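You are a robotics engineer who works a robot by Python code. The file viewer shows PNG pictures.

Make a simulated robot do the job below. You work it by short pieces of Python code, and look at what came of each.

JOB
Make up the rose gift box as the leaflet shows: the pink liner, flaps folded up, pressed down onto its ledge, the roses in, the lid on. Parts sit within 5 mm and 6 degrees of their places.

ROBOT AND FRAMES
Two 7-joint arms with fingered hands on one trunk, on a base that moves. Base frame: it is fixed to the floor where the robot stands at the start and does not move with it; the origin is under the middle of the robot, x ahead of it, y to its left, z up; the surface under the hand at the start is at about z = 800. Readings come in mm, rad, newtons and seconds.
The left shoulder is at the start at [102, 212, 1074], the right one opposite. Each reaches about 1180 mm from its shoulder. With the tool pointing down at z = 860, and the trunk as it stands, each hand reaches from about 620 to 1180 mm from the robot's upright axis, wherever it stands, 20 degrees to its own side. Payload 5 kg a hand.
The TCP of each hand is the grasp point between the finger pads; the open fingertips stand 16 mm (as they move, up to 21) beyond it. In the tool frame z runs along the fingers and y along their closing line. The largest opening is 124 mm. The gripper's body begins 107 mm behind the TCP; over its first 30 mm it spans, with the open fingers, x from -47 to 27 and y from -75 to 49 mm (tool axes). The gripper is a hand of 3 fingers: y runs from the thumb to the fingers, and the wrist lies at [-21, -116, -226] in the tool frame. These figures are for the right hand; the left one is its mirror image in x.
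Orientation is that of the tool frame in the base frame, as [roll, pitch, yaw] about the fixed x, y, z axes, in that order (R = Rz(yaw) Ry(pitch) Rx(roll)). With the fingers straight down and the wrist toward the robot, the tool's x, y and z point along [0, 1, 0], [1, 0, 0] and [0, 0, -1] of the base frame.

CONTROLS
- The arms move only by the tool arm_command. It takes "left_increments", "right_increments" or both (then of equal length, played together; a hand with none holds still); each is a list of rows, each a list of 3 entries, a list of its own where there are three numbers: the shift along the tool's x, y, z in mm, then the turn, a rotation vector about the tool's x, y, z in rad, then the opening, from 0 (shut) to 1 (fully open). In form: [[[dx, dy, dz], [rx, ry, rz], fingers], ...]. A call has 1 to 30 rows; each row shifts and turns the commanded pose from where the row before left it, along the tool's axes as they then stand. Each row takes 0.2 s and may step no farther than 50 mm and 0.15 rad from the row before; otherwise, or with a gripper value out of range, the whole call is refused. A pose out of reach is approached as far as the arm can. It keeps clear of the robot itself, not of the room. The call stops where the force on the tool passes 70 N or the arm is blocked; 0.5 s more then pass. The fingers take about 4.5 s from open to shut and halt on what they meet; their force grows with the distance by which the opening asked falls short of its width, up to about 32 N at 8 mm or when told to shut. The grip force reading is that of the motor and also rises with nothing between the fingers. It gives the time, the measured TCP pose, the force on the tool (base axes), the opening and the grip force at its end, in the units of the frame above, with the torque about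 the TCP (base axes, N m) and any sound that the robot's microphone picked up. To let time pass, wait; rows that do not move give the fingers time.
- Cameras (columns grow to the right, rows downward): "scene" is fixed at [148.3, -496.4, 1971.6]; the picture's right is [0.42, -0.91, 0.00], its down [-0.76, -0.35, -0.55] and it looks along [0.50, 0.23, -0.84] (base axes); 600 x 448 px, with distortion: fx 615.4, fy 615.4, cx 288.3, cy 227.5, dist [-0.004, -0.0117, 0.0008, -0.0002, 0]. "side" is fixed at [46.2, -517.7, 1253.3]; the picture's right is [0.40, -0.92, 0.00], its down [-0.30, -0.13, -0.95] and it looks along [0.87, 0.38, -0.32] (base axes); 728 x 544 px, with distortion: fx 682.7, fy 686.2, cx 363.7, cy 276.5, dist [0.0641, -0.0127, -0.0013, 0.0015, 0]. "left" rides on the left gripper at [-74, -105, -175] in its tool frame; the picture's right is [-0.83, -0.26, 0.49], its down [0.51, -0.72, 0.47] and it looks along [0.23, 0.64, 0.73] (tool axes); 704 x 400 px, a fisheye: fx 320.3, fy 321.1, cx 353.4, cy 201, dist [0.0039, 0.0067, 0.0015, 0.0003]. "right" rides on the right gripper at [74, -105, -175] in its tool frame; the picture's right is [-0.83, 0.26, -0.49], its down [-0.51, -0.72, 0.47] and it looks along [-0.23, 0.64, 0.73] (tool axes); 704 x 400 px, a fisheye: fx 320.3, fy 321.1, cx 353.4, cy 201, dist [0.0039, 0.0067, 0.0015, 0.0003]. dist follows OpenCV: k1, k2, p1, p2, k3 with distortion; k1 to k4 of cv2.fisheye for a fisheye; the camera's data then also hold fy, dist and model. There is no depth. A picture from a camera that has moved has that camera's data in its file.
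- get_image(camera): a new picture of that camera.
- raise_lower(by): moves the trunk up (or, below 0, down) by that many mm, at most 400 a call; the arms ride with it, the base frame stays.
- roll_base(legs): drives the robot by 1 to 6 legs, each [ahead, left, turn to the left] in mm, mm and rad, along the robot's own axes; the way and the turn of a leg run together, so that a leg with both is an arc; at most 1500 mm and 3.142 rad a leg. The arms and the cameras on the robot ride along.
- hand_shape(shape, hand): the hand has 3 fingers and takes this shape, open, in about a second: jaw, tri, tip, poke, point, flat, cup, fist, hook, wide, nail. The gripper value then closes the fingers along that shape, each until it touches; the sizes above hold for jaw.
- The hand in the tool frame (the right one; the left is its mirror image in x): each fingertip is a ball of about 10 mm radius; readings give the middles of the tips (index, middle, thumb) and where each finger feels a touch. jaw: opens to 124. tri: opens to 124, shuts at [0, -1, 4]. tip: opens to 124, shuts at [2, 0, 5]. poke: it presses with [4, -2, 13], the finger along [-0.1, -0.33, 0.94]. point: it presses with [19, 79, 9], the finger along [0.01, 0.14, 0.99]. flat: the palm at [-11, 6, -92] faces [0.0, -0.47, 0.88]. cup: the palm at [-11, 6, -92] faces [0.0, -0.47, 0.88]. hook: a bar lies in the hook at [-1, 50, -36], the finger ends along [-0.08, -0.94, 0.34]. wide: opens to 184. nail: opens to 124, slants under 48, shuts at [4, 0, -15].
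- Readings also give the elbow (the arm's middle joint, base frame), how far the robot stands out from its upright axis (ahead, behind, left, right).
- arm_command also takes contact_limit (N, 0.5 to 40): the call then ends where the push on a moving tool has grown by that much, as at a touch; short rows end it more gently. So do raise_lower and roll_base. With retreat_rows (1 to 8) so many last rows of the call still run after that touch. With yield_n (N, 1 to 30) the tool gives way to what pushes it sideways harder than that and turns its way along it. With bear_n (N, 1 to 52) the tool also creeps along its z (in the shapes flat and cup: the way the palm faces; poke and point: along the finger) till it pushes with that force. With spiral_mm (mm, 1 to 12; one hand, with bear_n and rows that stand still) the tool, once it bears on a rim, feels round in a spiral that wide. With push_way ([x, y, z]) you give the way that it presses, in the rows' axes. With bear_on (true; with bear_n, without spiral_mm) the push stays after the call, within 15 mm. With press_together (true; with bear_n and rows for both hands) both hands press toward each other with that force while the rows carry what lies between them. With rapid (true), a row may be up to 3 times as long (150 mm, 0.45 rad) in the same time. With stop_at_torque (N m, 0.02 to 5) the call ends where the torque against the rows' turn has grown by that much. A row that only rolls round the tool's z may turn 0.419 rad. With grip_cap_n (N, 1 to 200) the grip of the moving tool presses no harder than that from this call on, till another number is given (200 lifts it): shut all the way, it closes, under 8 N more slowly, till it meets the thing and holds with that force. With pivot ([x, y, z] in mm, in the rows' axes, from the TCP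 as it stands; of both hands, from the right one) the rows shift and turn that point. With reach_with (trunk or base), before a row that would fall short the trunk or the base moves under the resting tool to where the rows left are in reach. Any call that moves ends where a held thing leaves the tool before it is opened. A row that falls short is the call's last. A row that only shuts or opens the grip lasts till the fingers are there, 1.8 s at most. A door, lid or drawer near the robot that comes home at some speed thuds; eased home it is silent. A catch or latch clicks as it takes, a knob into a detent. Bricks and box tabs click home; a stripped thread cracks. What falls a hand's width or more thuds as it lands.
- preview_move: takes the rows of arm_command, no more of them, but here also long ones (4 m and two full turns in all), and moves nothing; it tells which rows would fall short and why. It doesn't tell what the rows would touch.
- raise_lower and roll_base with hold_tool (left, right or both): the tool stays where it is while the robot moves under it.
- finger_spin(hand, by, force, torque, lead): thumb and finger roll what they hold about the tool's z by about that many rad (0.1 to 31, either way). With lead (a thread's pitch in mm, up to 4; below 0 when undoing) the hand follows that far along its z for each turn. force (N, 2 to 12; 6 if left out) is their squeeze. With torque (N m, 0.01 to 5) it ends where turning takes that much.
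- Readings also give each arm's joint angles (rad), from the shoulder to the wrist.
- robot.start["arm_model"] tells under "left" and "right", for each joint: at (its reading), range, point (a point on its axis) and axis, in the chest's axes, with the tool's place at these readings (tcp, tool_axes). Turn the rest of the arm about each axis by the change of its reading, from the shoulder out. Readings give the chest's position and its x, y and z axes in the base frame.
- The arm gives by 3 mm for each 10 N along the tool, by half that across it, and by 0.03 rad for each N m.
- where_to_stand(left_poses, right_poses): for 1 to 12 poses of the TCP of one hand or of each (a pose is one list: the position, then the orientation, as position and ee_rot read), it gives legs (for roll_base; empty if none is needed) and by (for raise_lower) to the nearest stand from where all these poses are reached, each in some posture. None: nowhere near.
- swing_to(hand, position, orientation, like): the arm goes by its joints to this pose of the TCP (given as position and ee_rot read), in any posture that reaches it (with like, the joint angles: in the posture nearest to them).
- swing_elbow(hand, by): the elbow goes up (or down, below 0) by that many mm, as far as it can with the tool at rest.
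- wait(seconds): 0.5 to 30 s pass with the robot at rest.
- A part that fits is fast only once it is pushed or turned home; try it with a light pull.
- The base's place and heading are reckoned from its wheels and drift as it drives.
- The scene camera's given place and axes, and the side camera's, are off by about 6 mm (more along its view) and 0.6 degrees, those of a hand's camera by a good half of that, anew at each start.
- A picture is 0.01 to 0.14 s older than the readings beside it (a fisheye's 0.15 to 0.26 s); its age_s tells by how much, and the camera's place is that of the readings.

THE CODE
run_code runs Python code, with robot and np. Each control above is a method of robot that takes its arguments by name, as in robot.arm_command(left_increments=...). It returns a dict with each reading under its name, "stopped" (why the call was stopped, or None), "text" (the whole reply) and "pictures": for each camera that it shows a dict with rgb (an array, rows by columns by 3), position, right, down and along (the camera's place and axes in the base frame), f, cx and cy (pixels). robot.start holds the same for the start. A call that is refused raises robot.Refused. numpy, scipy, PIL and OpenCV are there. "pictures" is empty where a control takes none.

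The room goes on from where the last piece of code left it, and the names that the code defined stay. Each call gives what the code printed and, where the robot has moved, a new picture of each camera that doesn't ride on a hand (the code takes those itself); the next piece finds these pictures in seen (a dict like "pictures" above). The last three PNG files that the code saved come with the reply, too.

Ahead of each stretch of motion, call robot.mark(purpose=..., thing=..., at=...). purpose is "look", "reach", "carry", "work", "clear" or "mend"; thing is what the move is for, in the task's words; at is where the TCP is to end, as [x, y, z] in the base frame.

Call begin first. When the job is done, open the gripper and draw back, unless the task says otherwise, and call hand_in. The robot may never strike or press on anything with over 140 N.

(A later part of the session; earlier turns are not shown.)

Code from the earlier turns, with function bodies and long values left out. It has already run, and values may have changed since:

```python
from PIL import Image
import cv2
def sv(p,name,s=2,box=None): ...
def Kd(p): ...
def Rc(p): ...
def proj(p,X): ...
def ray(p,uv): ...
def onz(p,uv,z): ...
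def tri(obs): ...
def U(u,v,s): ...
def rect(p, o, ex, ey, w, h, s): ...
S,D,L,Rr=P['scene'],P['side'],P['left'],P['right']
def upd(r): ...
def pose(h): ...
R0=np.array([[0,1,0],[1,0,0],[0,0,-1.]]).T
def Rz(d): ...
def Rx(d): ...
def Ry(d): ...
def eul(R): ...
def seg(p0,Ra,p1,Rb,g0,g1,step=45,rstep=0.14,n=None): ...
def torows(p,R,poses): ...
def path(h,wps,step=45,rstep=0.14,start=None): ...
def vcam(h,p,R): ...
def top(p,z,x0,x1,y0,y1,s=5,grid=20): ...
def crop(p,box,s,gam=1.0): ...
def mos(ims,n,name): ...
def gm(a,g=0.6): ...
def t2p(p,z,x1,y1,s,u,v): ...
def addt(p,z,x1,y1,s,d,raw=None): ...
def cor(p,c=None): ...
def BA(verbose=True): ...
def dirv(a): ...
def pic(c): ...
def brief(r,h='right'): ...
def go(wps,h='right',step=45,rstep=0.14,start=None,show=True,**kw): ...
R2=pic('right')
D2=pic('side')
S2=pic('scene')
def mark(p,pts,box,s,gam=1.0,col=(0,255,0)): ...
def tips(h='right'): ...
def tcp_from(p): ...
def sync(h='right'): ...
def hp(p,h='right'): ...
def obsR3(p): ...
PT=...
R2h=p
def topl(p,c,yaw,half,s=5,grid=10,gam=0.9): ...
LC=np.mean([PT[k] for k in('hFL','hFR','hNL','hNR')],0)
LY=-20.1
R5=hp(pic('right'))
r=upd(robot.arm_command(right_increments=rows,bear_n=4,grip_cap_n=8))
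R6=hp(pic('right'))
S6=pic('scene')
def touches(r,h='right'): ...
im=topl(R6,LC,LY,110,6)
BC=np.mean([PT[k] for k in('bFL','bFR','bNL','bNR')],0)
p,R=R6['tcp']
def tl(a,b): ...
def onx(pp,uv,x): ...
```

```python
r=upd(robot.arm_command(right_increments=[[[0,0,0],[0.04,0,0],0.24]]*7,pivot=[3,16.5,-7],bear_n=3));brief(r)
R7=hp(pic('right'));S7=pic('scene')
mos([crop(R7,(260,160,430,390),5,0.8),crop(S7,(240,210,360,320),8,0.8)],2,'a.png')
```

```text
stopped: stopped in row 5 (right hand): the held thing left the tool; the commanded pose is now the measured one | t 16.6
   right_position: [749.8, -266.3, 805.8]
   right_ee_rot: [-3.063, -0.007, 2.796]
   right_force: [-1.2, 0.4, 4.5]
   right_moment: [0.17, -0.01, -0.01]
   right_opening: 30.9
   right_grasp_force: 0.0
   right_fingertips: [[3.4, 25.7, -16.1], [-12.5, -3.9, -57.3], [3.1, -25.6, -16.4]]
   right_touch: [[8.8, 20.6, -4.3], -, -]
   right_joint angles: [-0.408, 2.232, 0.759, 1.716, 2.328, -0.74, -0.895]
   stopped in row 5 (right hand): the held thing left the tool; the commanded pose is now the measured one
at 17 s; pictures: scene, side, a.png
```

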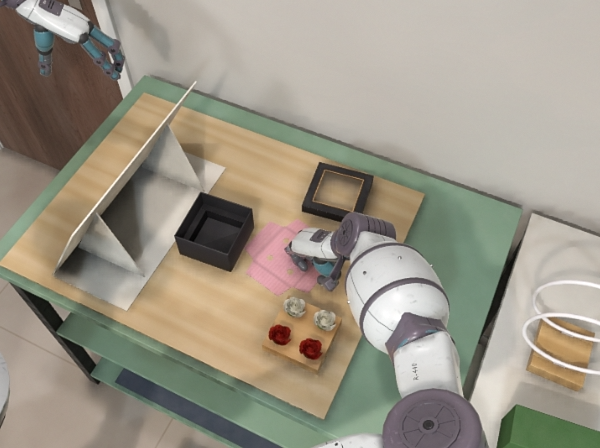

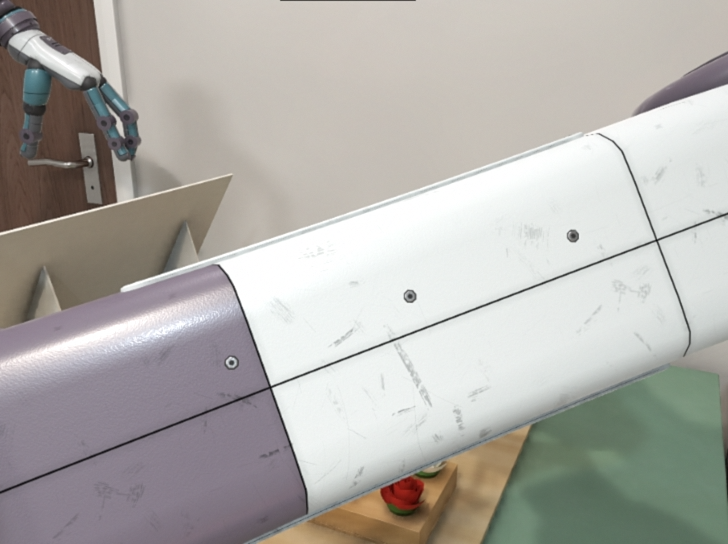

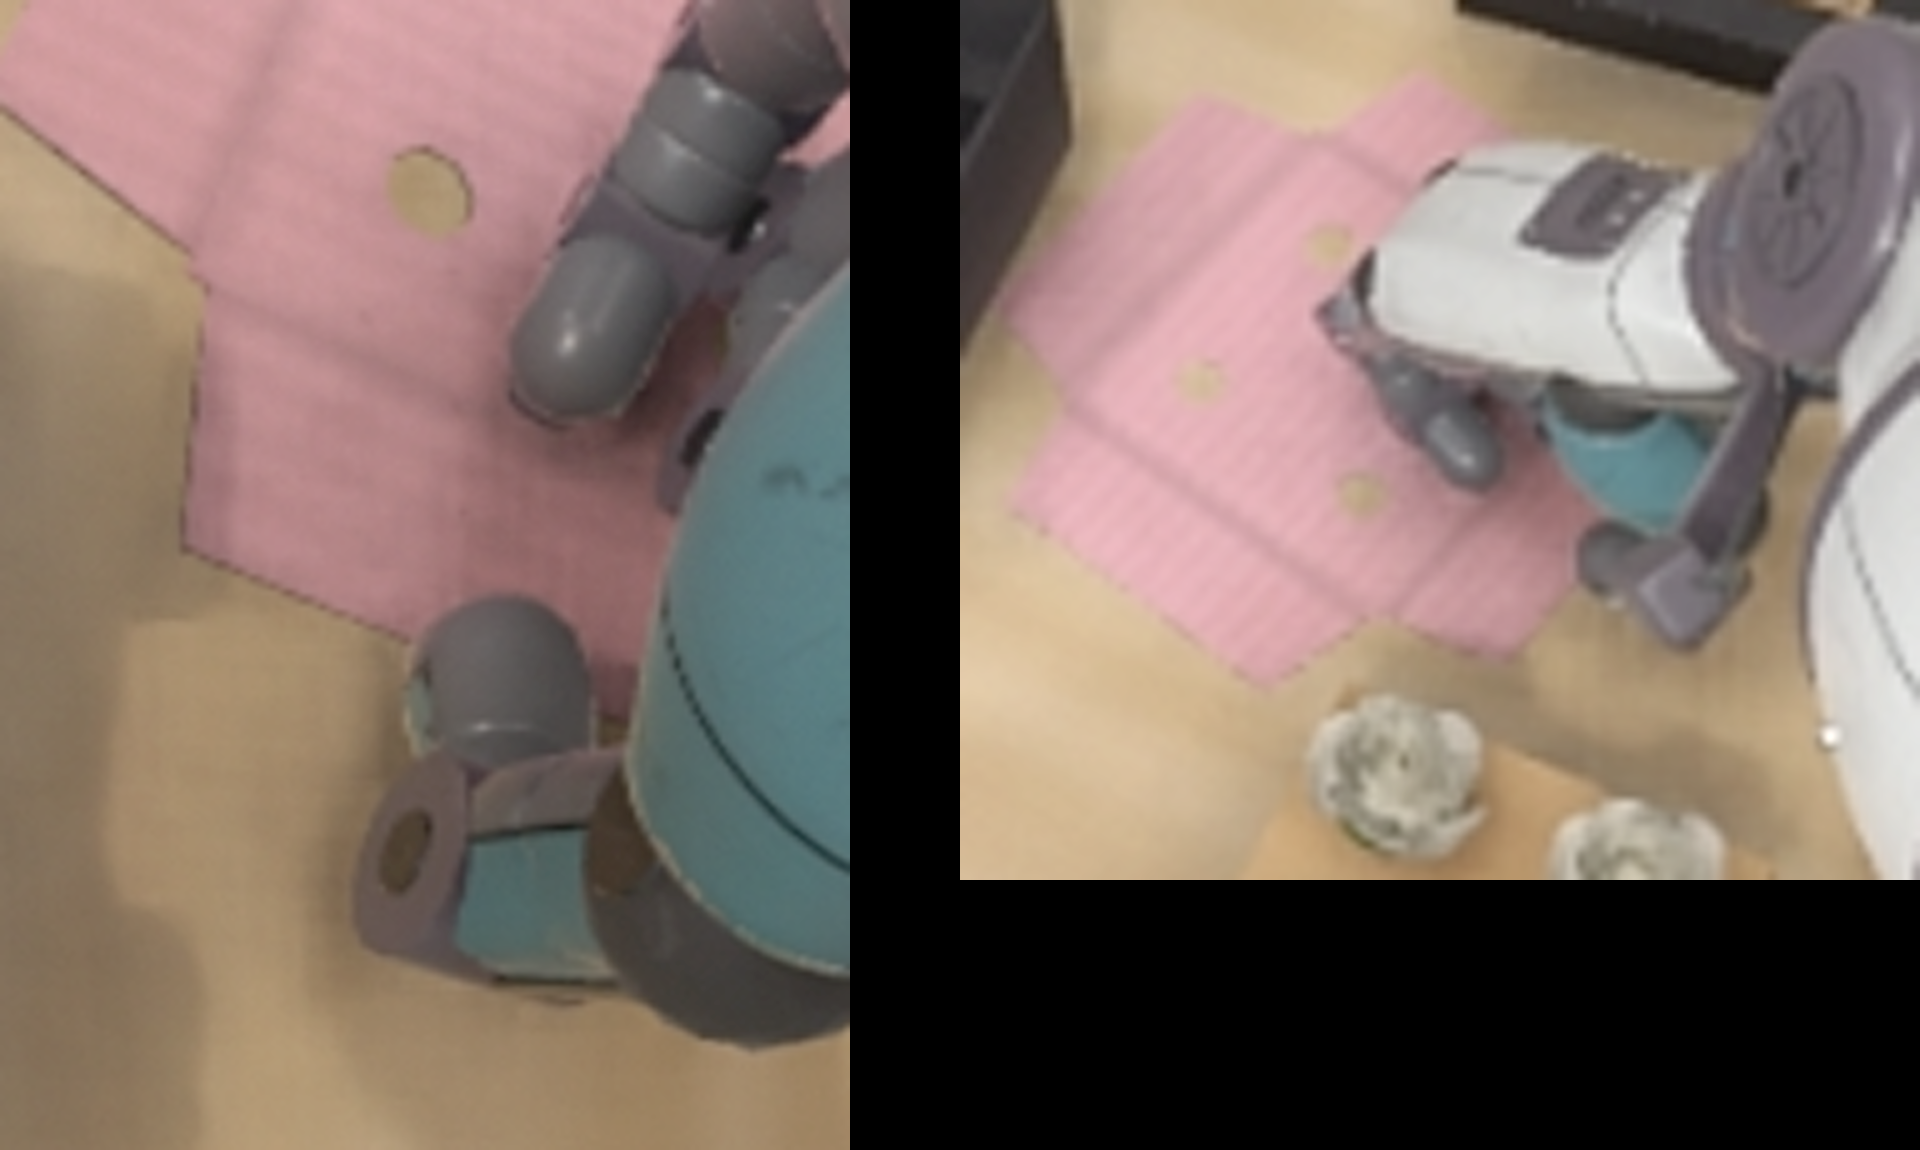

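```python
ZTAB=807.6
def holes(p,c,yaw,z=None):
    c=np.array(c,float);s=4;half=60
    ex=dirv(yaw);ey=dirv(yaw+90)
    im=rect(cor(p),c+half*ex+half*ey,-ey,-ex,2*half,2*half,s).astype(float)
    m=cv2.GaussianBlur((im[...,1]-im[...,2])/im.mean(2),(0,0),3)
    n,lab,st,cen=cv2.connectedComponentsWithStats((m>0.09).astype(np.uint8))
    out=[]
    for i in range(1,n):
        a=st[i,4]/s/s
        if 100<a<200 and abs(st[i,2]-st[i,3])<8: out.append((half-cen[i][1]/s,half-cen[i][0]/s,a))
    return out
def fitliner(ps,c,yaw):
    H=[h for p in ps for h in holes(p,c,yaw)];print(np.array(H))
    Q=np.array(H)[:,:2];M=np.sign(Q)*28.15
    qm,mm=Q.mean(0),M.mean(0);A=Q-qm;B=M-mm
    th=np.arctan2((B[:,0]*A[:,1]-B[:,1]*A[:,0]).sum(),(A*B).sum())
    Rm=np.array([[np.cos(th),-np.sin(th)],[np.sin(th),np.cos(th)]]);t=qm-Rm@mm
    return np.array(c)+t[0]*dirv(yaw)+t[1]*dirv(yaw+90),yaw+np.degrees(th)
LC,LY=fitliner([R7,S7],[771.7,-193.8,808.6],-14.6);print(LC,LY)
Rb=Rz(LY)@R0@Rx(-1.5)
pb=LC+65.5*dirv(LY)-3*dirv(LY+90);pb[2]=0
p,R=pose('right')
wps=[(p+[4,3,14],R,0.3),(pb+[0,0,820],Rb,0.37),(pb+[0,0,811],Rb,0.37)]
print(robot.preview_move(right_increments=path('right',wps))['text'])
```

```text
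[[-28.62  28.36 138.56]
 [-28.72 -29.73 152.81]
 [ 28.03  27.44 121.56]
 [-27.68 -29.32 123.12]
 [-28.14  27.3  103.81]]
[ 771.38 -194.52  808.6 ] -14.458844301831789
every row is in reach
right fingertips at the last pose, as now bent (base frame): [[861.0, -216.0, 825.0], [827.0, -225.0, 866.0], [811.0, -204.0, 824.0]]
at 17 s; pictures: scene, side
```

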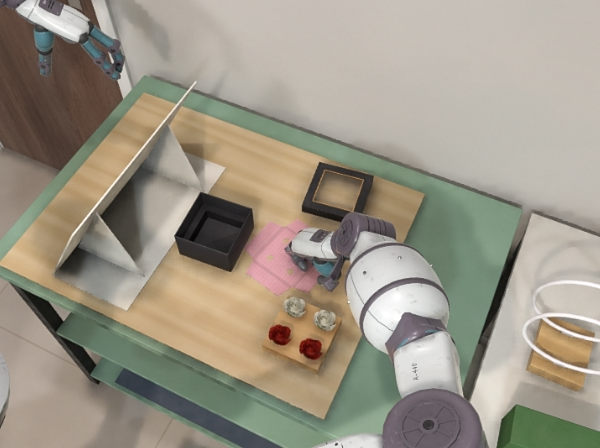

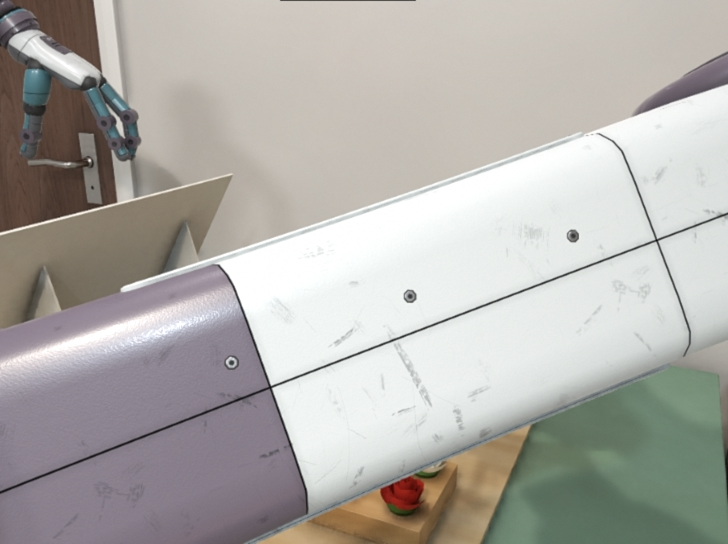

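```python
def marktool(pp,pts,box,s,gam=0.8):
    p,R=pp['tcp'];return mark(pp,[p+R@np.array(q,float) for q in pts],box,s,gam)
ims=[]
for pp,c0,box in((R2h,[3.2,27.5,-4.5],(358,205,398,245)),(R7,[3.4,19.8,-4.8],(354,212,394,252))):
    ims.append(crop(pp,box,16,0.7))
    pts=[]
    for a in(0,15):
        d=np.array([np.cos(np.radians(a)),0.88*np.sin(np.radians(a)),0.47*np.sin(np.radians(a))])
        pts+=[np.array(c0)+k*d for k in(-6,0,6)]
    ims.append(marktool(pp,pts,box,16,0.7))
mos(ims,2,'a.png')
pl,Rl=pose('left')
def tll(a,b):
    X,e=tri([(cor(D2),U(a[0],a[1],6)),(cor(S2),U(b[0]-960,b[1],6))]);return Rl.T@(X-pl),e
print('idx MCP',tll((540,505),(1465,225)));print('idx PIP cap',tll((626,742),(1554,373)));print('idx DIP cap',tll((688,866),(1611,434)));print('idx tip',tll((742,930),(1648,455)))
print('mid PIP cap',tll((762,706),(1639,302)));print('mid DIP cap',tll((785,853),(1672,384)))
print('th IP cap',tll((162,821),(1222,398)));print('th tip',tll((177,908),(1236,428)))
```

```text
idx MCP (array([-16.44,  38.46, -97.67]), [array([0.5, 0. ]), array([-0.4,  0.1])])
idx PIP cap (array([-22.32,  53.56, -43.27]), [array([0.1, 0. ]), array([-0.1,  0. ])])
idx DIP cap (array([-17.76,  63.31, -13.17]), [array([0.2, 0. ]), array([-0.1,  0. ])])
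idx tip (array([-9.35, 70.68,  3.53]), [array([-0.4, -0. ]), array([ 0.3, -0. ])])
mid PIP cap (array([  5.01,  77.61, -49.53]), [array([0.1, 0. ]), array([-0.,  0.])])
mid DIP cap (array([  6.36,  78.97, -13.45]), [array([0.3, 0. ]), array([-0.2,  0. ])])
th IP cap (array([-13.37, -66.26, -21.95]), [array([0.3, 0. ]), array([-0.2,  0. ])])
th tip (array([ -3.03, -71.79,   0.65]), [array([0., 0.]), array([-0.,  0.])])
at 17 s; pictures: a.png
```

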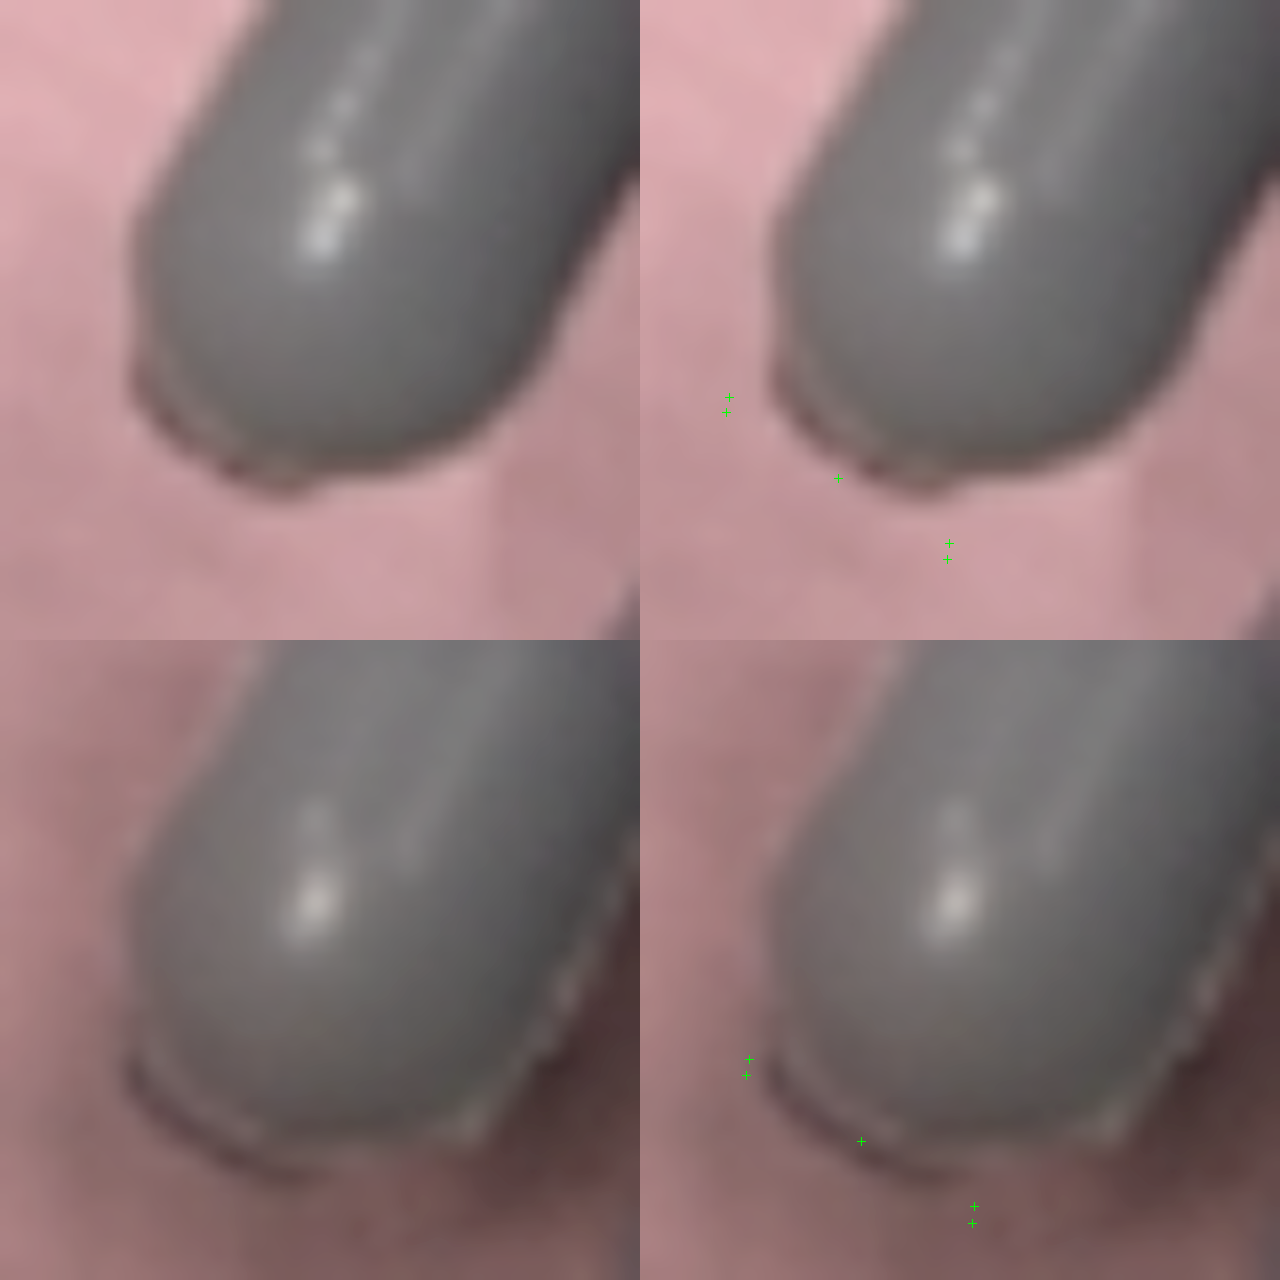

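```python
Rb=Rz(LY)@R0@Rx(-1.5)@Ry(10)
pb=LC+66*dirv(LY)-2*dirv(LY+90);pb[2]=0
p,R=pose('right')
robot.mark(purpose='reach',thing='pink liner, far flap',at=(pb+[0,0,803]).tolist())
r=go([(p+[4,3,14],R,0.3),(pb+[0,0,821],Rb,0.37),(pb+[0,0,811],Rb,0.37)])
R8=hp(pic('right'));S8=pic('scene');D8=pic('side')
def lc(w): return np.array([np.dot(w-LC,dirv(LY)),np.dot(w-LC,dirv(LY+90)),w[2]])
print([lc(t) for t in tips()]);print(fitliner([R8],LC,LY))
mos([crop(R8,(260,160,430,390),5,0.8),crop(S8,(240,200,360,310),8,0.8)],2,'a.png')
Image.fromarray(topl(R8,LC+40*dirv(LY),LY,100,5)).save('b.png')
```

```text
stopped: None | t 19.8
   right_position: [835.3, -212.9, 808.6]
   right_ee_rot: [3.117, -0.171, 1.321]
   right_force: [-0.2, 0.1, -0.5]
   right_moment: [-0.02, 0.0, -0.02]
   right_opening: 45.3
   right_grasp_force: 0.1
   right_fingertips: [[2.7, 33.3, -14.8], [-12.5, -3.9, -57.3], [3.6, -33.4, -16.1]]
   right_joint angles: [-0.415, 2.384, 0.761, 1.871, 1.026, -0.789, 1.709]
[array([ 99.41,  -1.75, 824.45]), array([ 61.23, -23.9 , 862.83]), array([ 32.69,  -0.98, 824.26])]
code23:7: RuntimeWarning: invalid value encountered in divide
  m=cv2.GaussianBlur((im[...,1]-im[...,2])/im.mean(2),(0,0),3)
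[[ 27.87  27.57 149.  ]]
(array([ 770.97, -195.01,  808.6 ]), np.float64(-14.458844301831789))
at 20 s; pictures: scene, side, a.png, b.png
```

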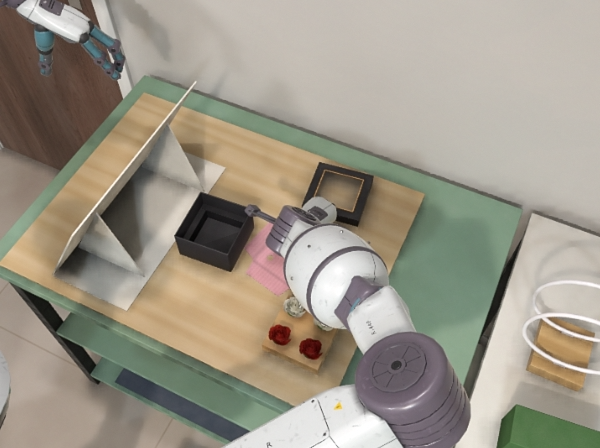

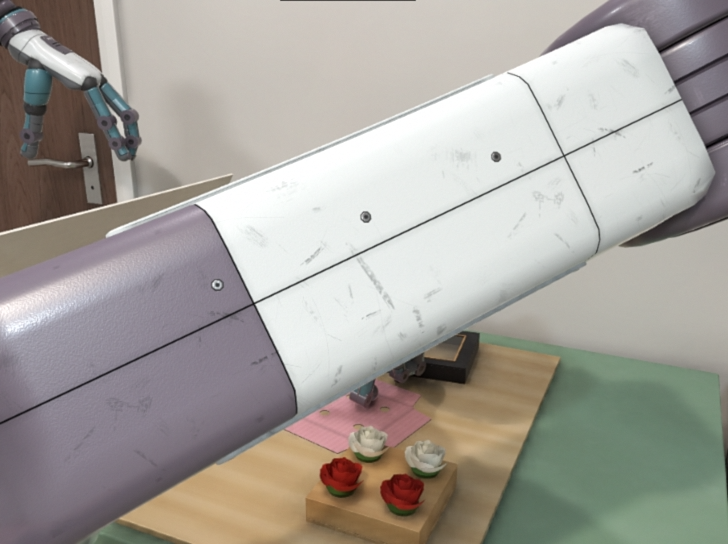

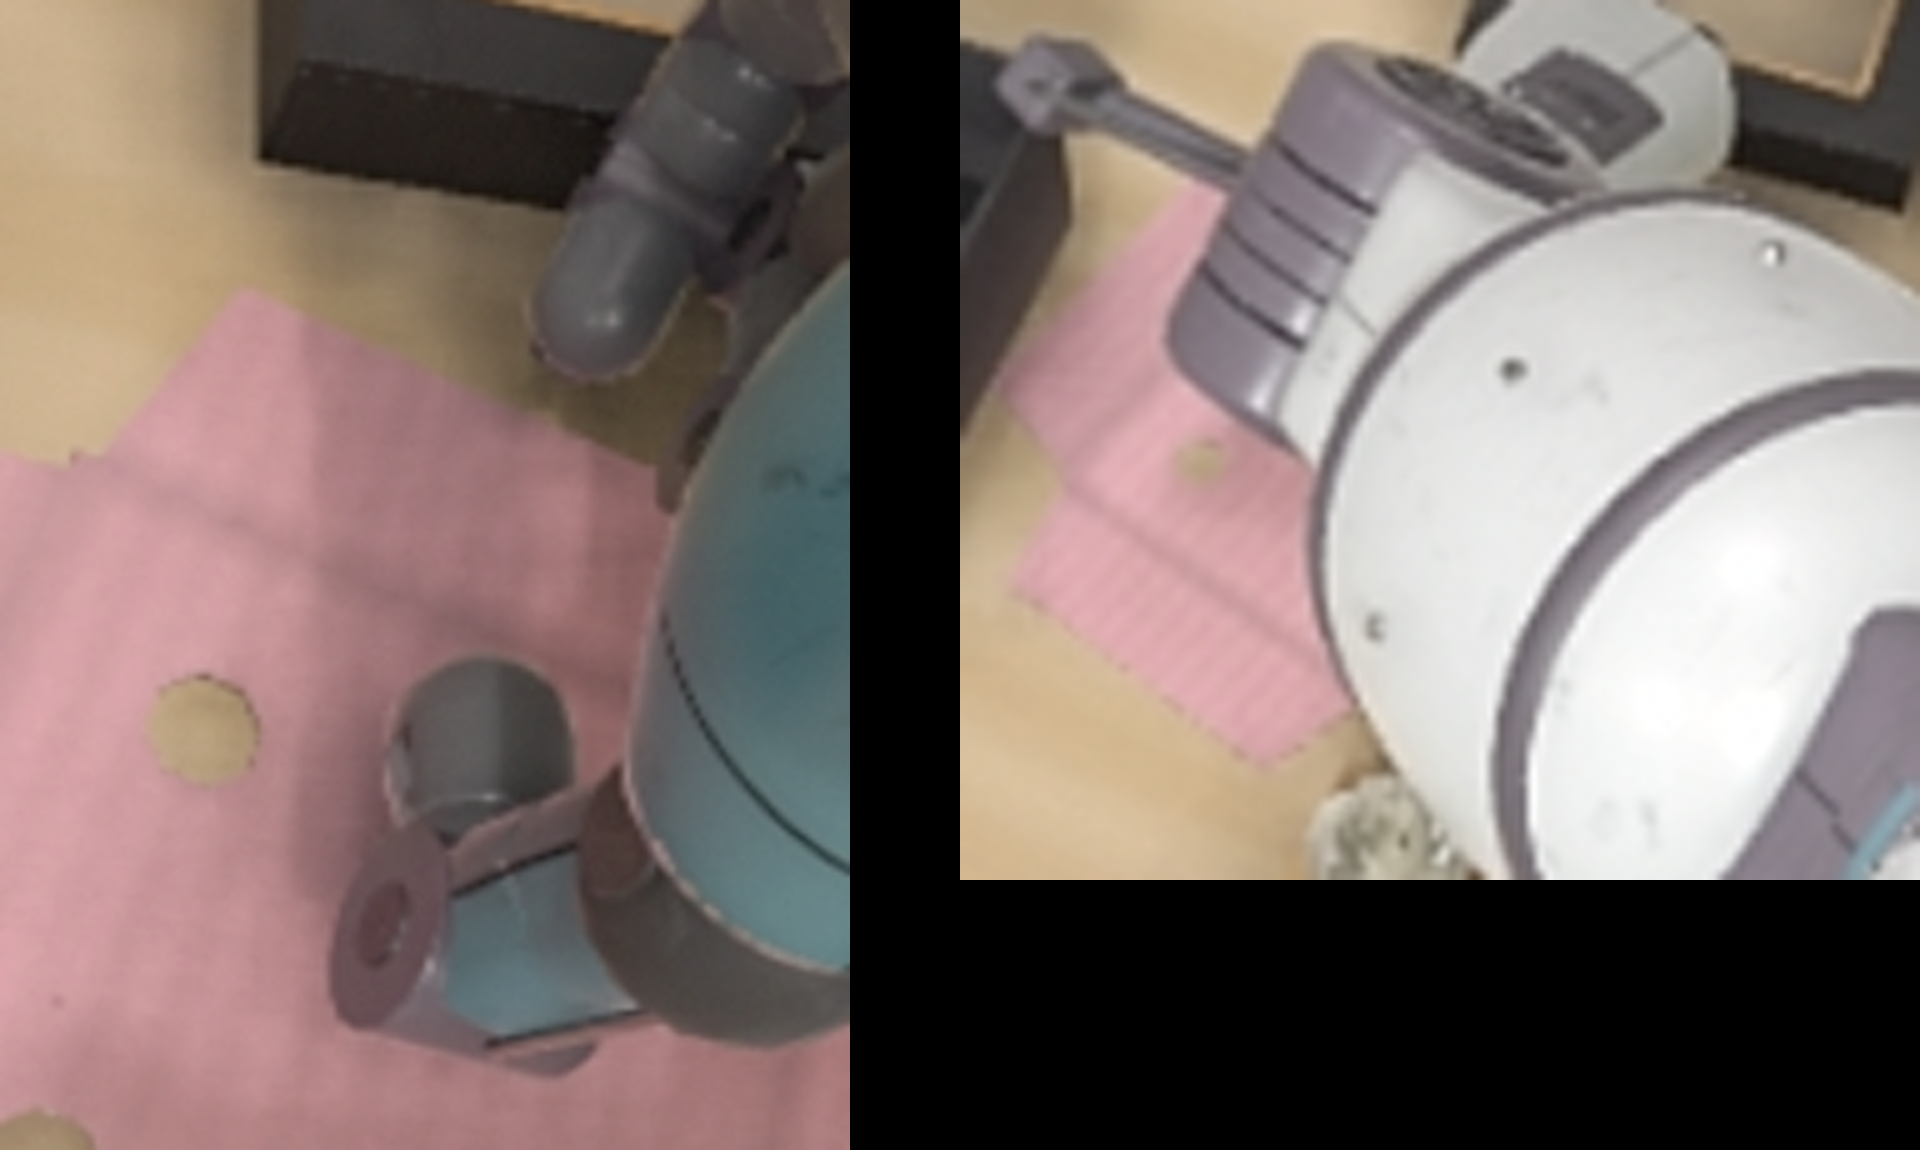

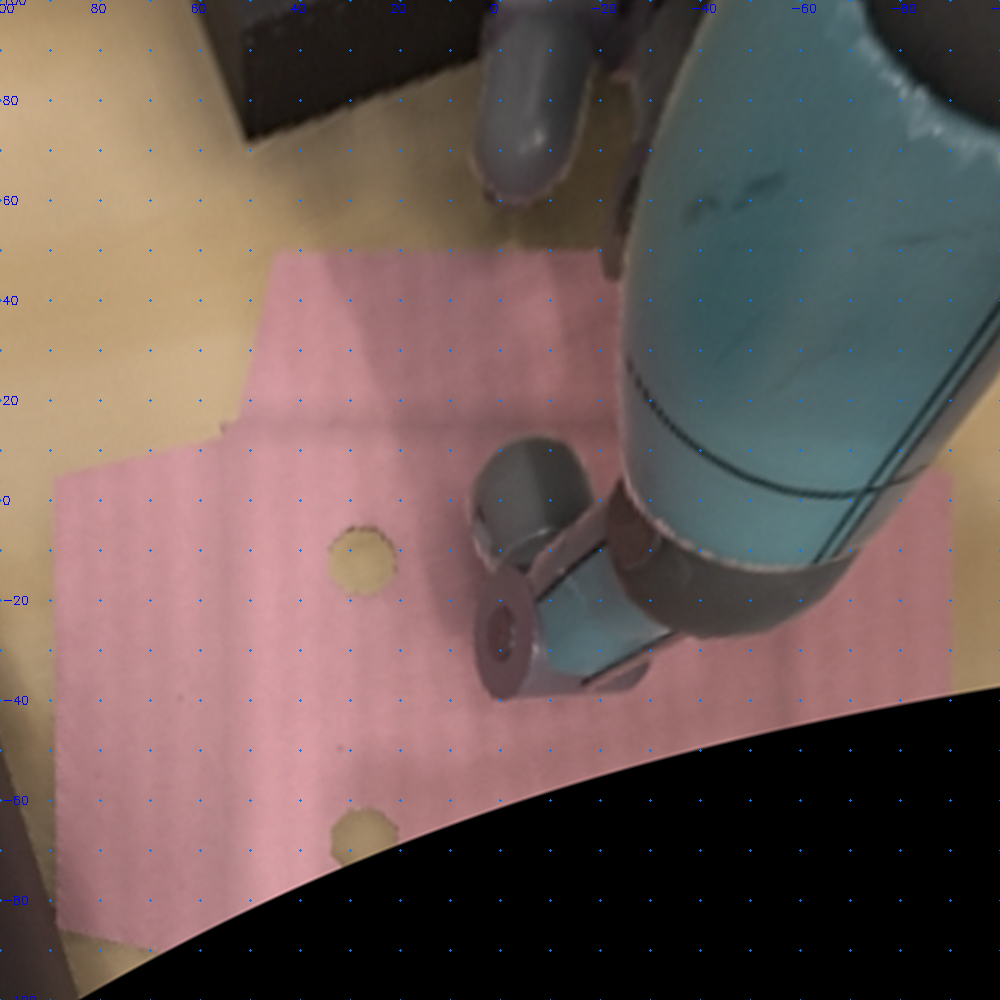

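```python
p,R=pose('right');dn=R.T@[0,0,-1.]
robot.mark(purpose='work',thing='pink liner, far flap',at=[p[0],p[1],802])
r=upd(robot.arm_command(right_increments=[[(dn*2).tolist(),[0,0,0],0.37]]+[[[0,0,0],[0,0,0],0.37]]*6,bear_n=7,push_way=dn.tolist(),grip_cap_n=5));brief(r)
R9=hp(pic('right'))
def look(pp,box=(290,170,430,370),s=6): Image.fromarray(crop(pp,box,s,0.7)).save('a.png')
look(R9)
```

```text
stopped: None | t 21.7
   right_position: [833.7, -212.0, 803.4]
   right_ee_rot: [3.122, -0.17, 1.32]
   right_force: [0.1, -0.7, 8.0]
   right_mean force: [-0.62, -0.96, 7.12]
   right_moment: [0.05, 0.25, 0.07]
   right_opening: 45.0
   right_grasp_force: 0.1
   right_fingertips: [[2.7, 33.3, -14.8], [-12.5, -3.9, -57.3], [2.8, -32.8, -16.8]]
   right_touch: [-, -, [-2.4, -29.4, -6.1]]
   right_joint angles: [-0.421, 2.386, 0.761, 1.868, 1.026, -0.784, 1.709]
at 22 s; pictures: scene, side, a.png
```

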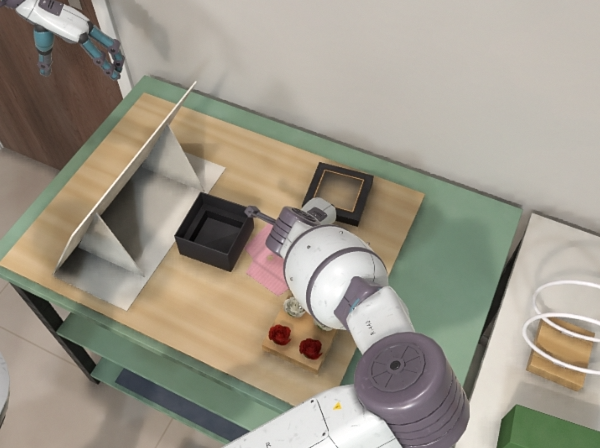

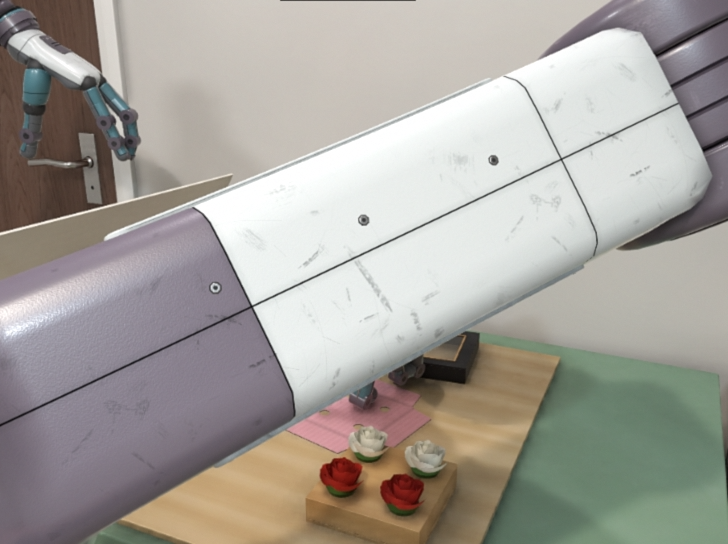

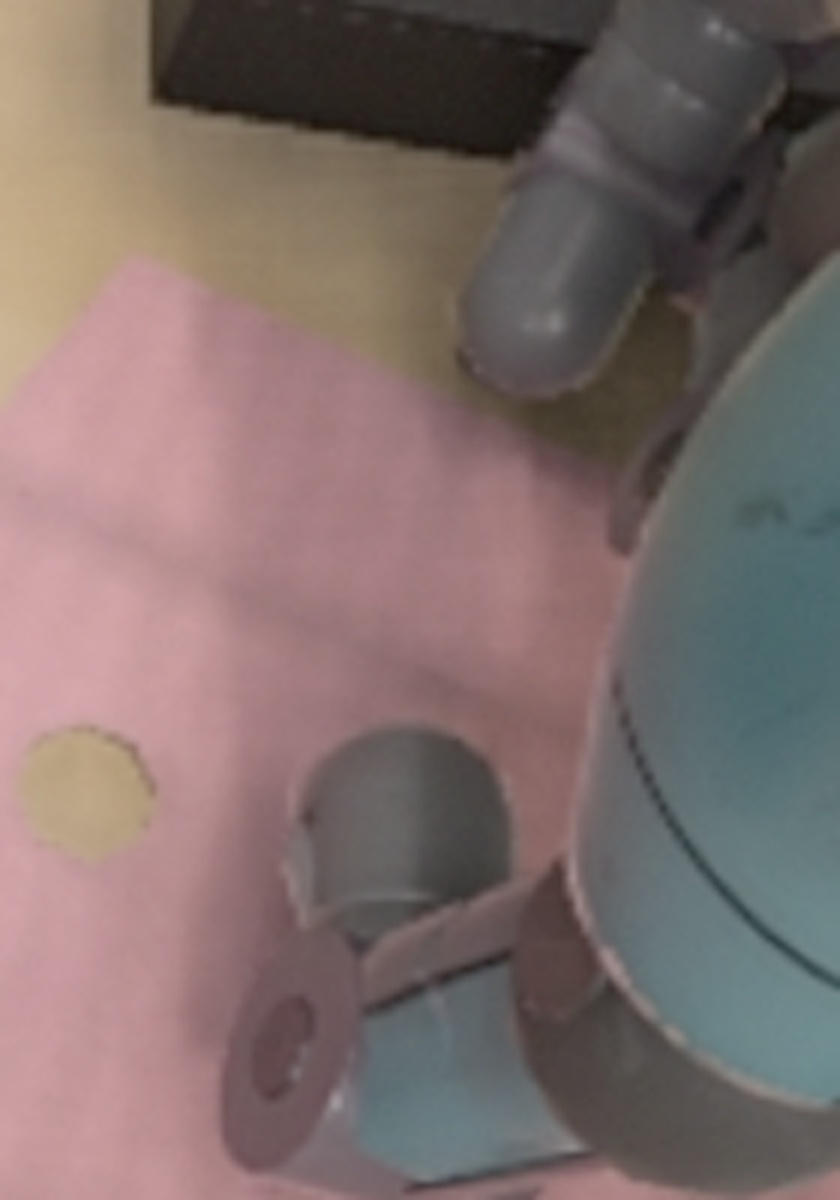

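```python
p,R=pose('right');ax=R.T@dirv(LY+90);dn=R.T@[0,0,-1.]
Z=[0,0,0]
r=upd(robot.arm_command(right_increments=[[Z,(ax*0.016).tolist(),0.37]]*2+[[Z,Z,0.37]]*2,bear_n=8,push_way=dn.tolist(),pivot=[-2.4,-29.4,-6.1]));brief(r)
R9=hp(pic('right'));look(R9)
```

```text
stopped: None | t 22.9
   right_position: [835.5, -212.2, 805.0]
   right_ee_rot: [-3.139, -0.17, 1.318]
   right_force: [-0.3, -1.2, 7.9]
   right_mean force: [-0.19, -1.23, 6.83]
   right_moment: [0.04, 0.14, 0.08]
   right_opening: 46.3
   right_grasp_force: 0.0
   right_fingertips: [[2.7, 33.3, -14.8], [-12.5, -3.9, -57.3], [3.6, -33.8, -16.0]]
   right_touch: [[6.2, 66.2, -29.1], -, [-2.3, -25.7, -5.8]]
   right_joint angles: [-0.417, 2.393, 0.757, 1.852, 1.073, -0.773, 1.674]
at 23 s; pictures: scene, side, a.png
```

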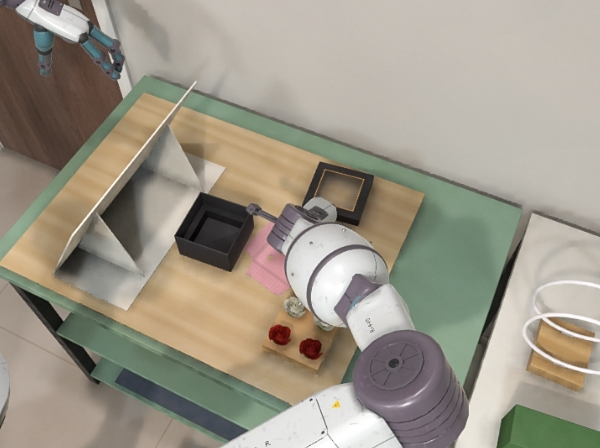

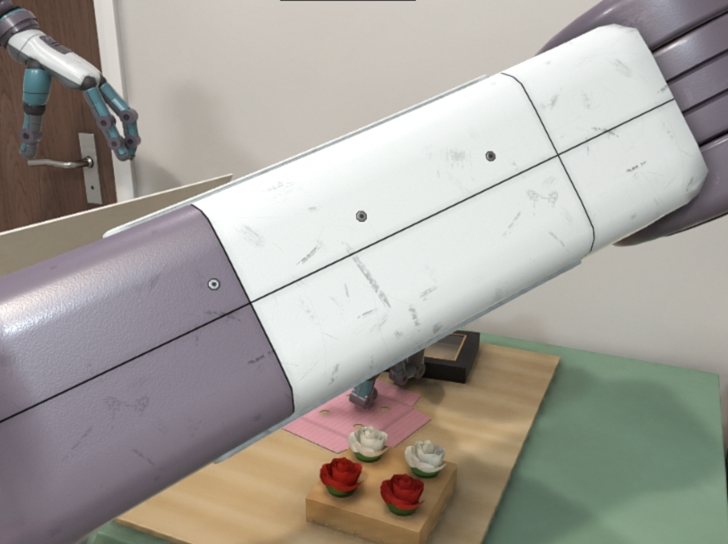

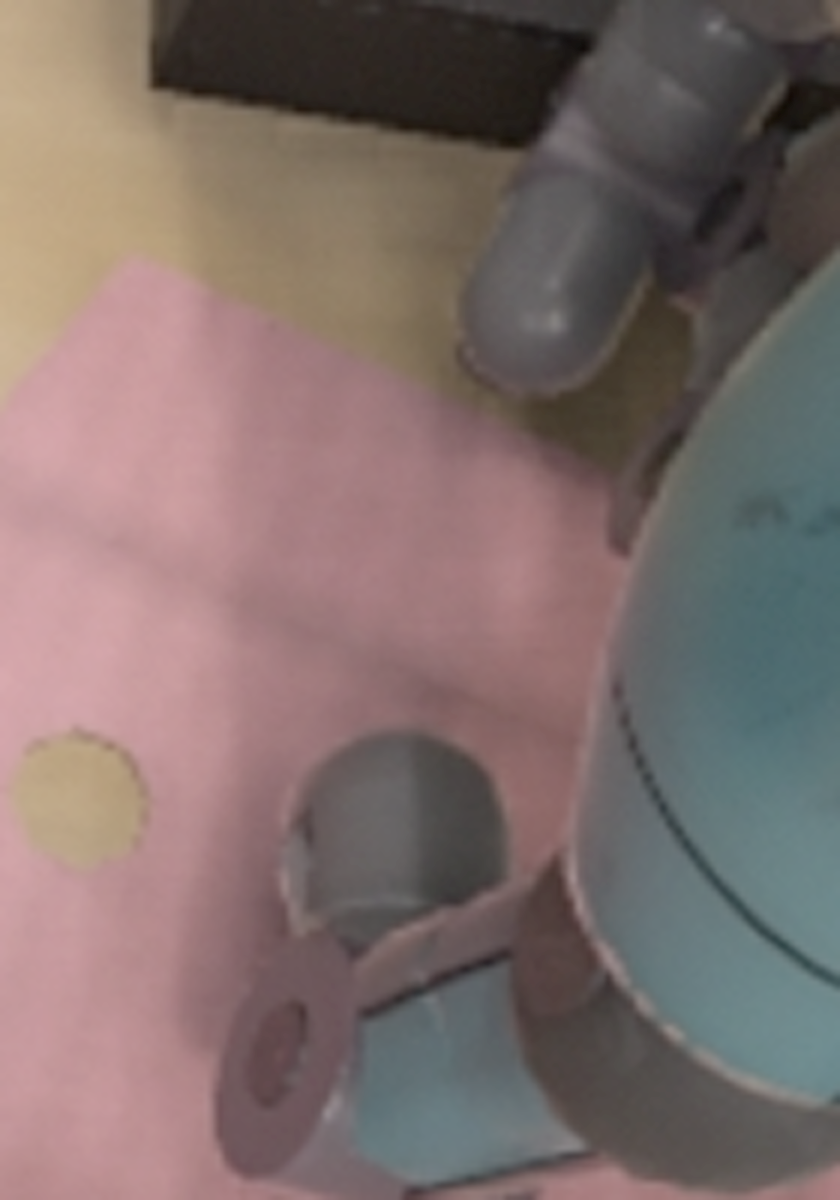

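```python
p,R=pose('right');dn=R.T@[0,0,-1.];d=R.T@np.array([-4,-0.5,0])
r=upd(robot.arm_command(right_increments=[[(d/2).tolist(),Z,0.37]]*2+[[Z,Z,0.37]]*2,bear_n=8,push_way=dn.tolist()));brief(r)
R9=hp(pic('right'));look(R9)
```

```text
stopped: None | t 24.0
   right_position: [831.1, -211.8, 803.3]
   right_ee_rot: [-3.137, -0.17, 1.318]
   right_force: [2.8, -0.9, 9.5]
   right_mean force: [1.75, -1.07, 7.28]
   right_moment: [0.03, 0.23, -0.01]
   right_opening: 46.8
   right_grasp_force: 0.0
   right_fingertips: [[2.7, 33.3, -14.8], [-12.5, -3.9, -57.3], [3.1, -32.2, -17.0]]
   right_touch: [-, -, [-2.2, -28.0, -5.8]]
   right_joint angles: [-0.415, 2.389, 0.756, 1.861, 1.07, -0.777, 1.679]
at 24 s; pictures: scene, side, a.png
```

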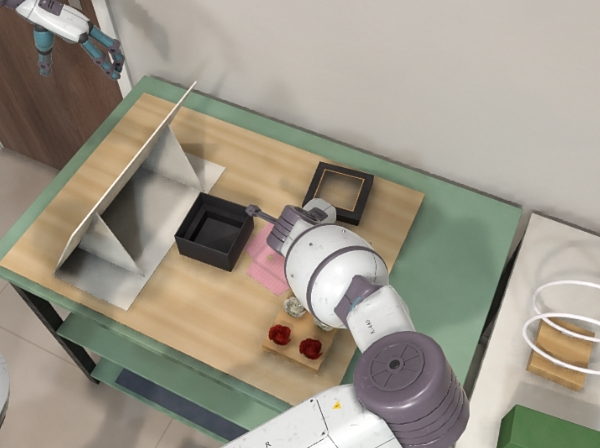

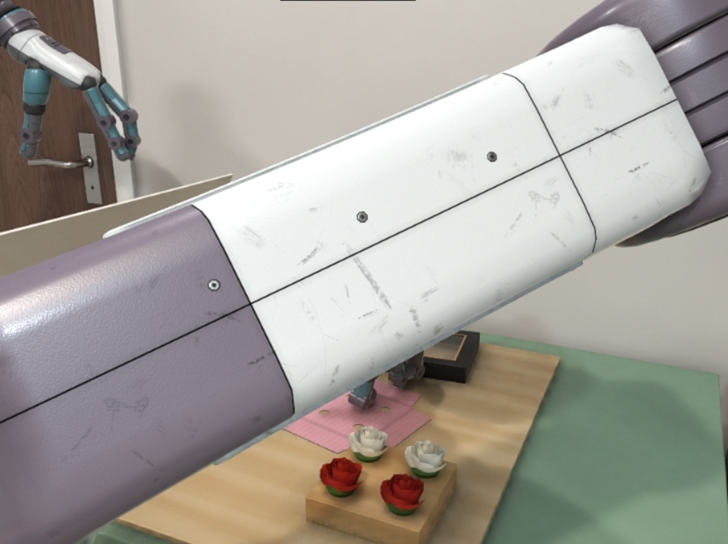

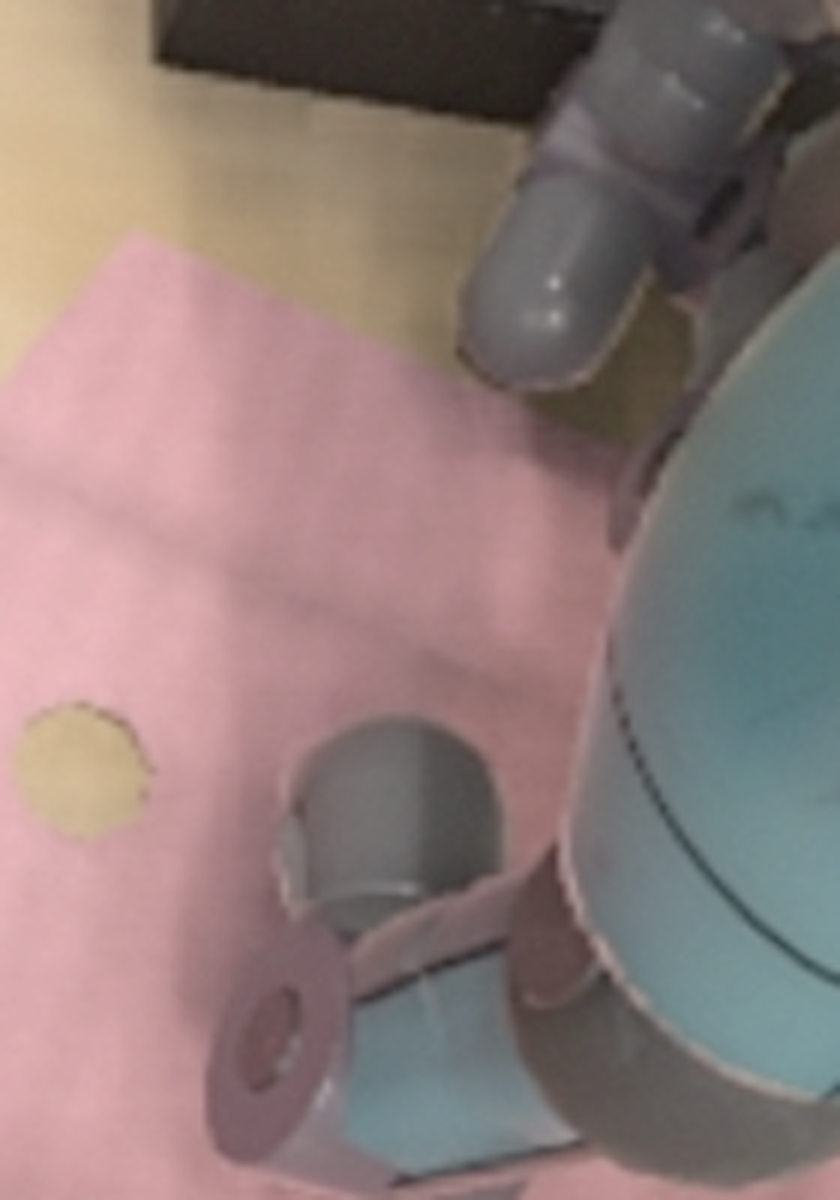

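```python
p,R=pose('right');ax=R.T@dirv(LY+90);dn=R.T@[0,0,-1.]
r=upd(robot.arm_command(right_increments=[[Z,(ax*0.012).tolist(),0.37]]*2+[[Z,Z,0.37]]*1,bear_n=9,push_way=dn.tolist(),pivot=[-2.4,-28,-6]));brief(r)
R9=hp(pic('right'))
if r.get('right_touch') and r['right_touch'][0] and r['right_touch'][0][1]<40:
    r=upd(robot.arm_command(right_increments=[[[0,-1,0],Z,0.345],[[0,-1,0],Z,0.31],[Z,Z,0.31],[Z,Z,0.31]],bear_n=9,push_way=dn.tolist(),grip_cap_n=4));brief(r)
R10=hp(pic('right'));mos([crop(q,(290,170,430,370),6,0.7) for q in(R9,R10)],2,'a.png')
```

```text
stopped: None | t 24.9
   right_position: [831.2, -211.6, 803.1]
   right_ee_rot: [-3.111, -0.17, 1.316]
   right_force: [2.8, -0.4, 9.3]
   right_moment: [0.04, 0.15, -0.01]
   right_opening: 47.8
   right_grasp_force: 0.0
   right_fingertips: [[2.7, 33.3, -14.8], [-12.5, -3.9, -57.3], [3.0, -33.8, -16.2]]
   right_touch: [[-2.9, 27.1, -6.0], -, [-1.9, -25.2, -6.4]]
   right_joint angles: [-0.414, 2.395, 0.754, 1.845, 1.121, -0.77, 1.641]
stopped: None | t 25.9
   right_position: [831.9, -211.8, 802.5]
   right_ee_rot: [-3.119, -0.169, 1.318]
   right_force: [4.6, -1.6, 7.8]
   right_mean force: [4.08, -0.59, 6.75]
   right_moment: [-0.08, -0.1, 0.02]
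   right_opening: 45.1
   right_grasp_force: 4.3
   right_fingertips: [[3.0, 33.0, -16.3], [-12.7, -5.0, -66.0], [2.4, -31.2, -17.4]]
   right_touch: [[-3.4, 27.4, -7.0], -, [-2.0, -26.0, -7.3]]
   right_joint angles: [-0.414, 2.393, 0.754, 1.852, 1.103, -0.771, 1.655]
at 26 s; pictures: scene, side, a.png
```

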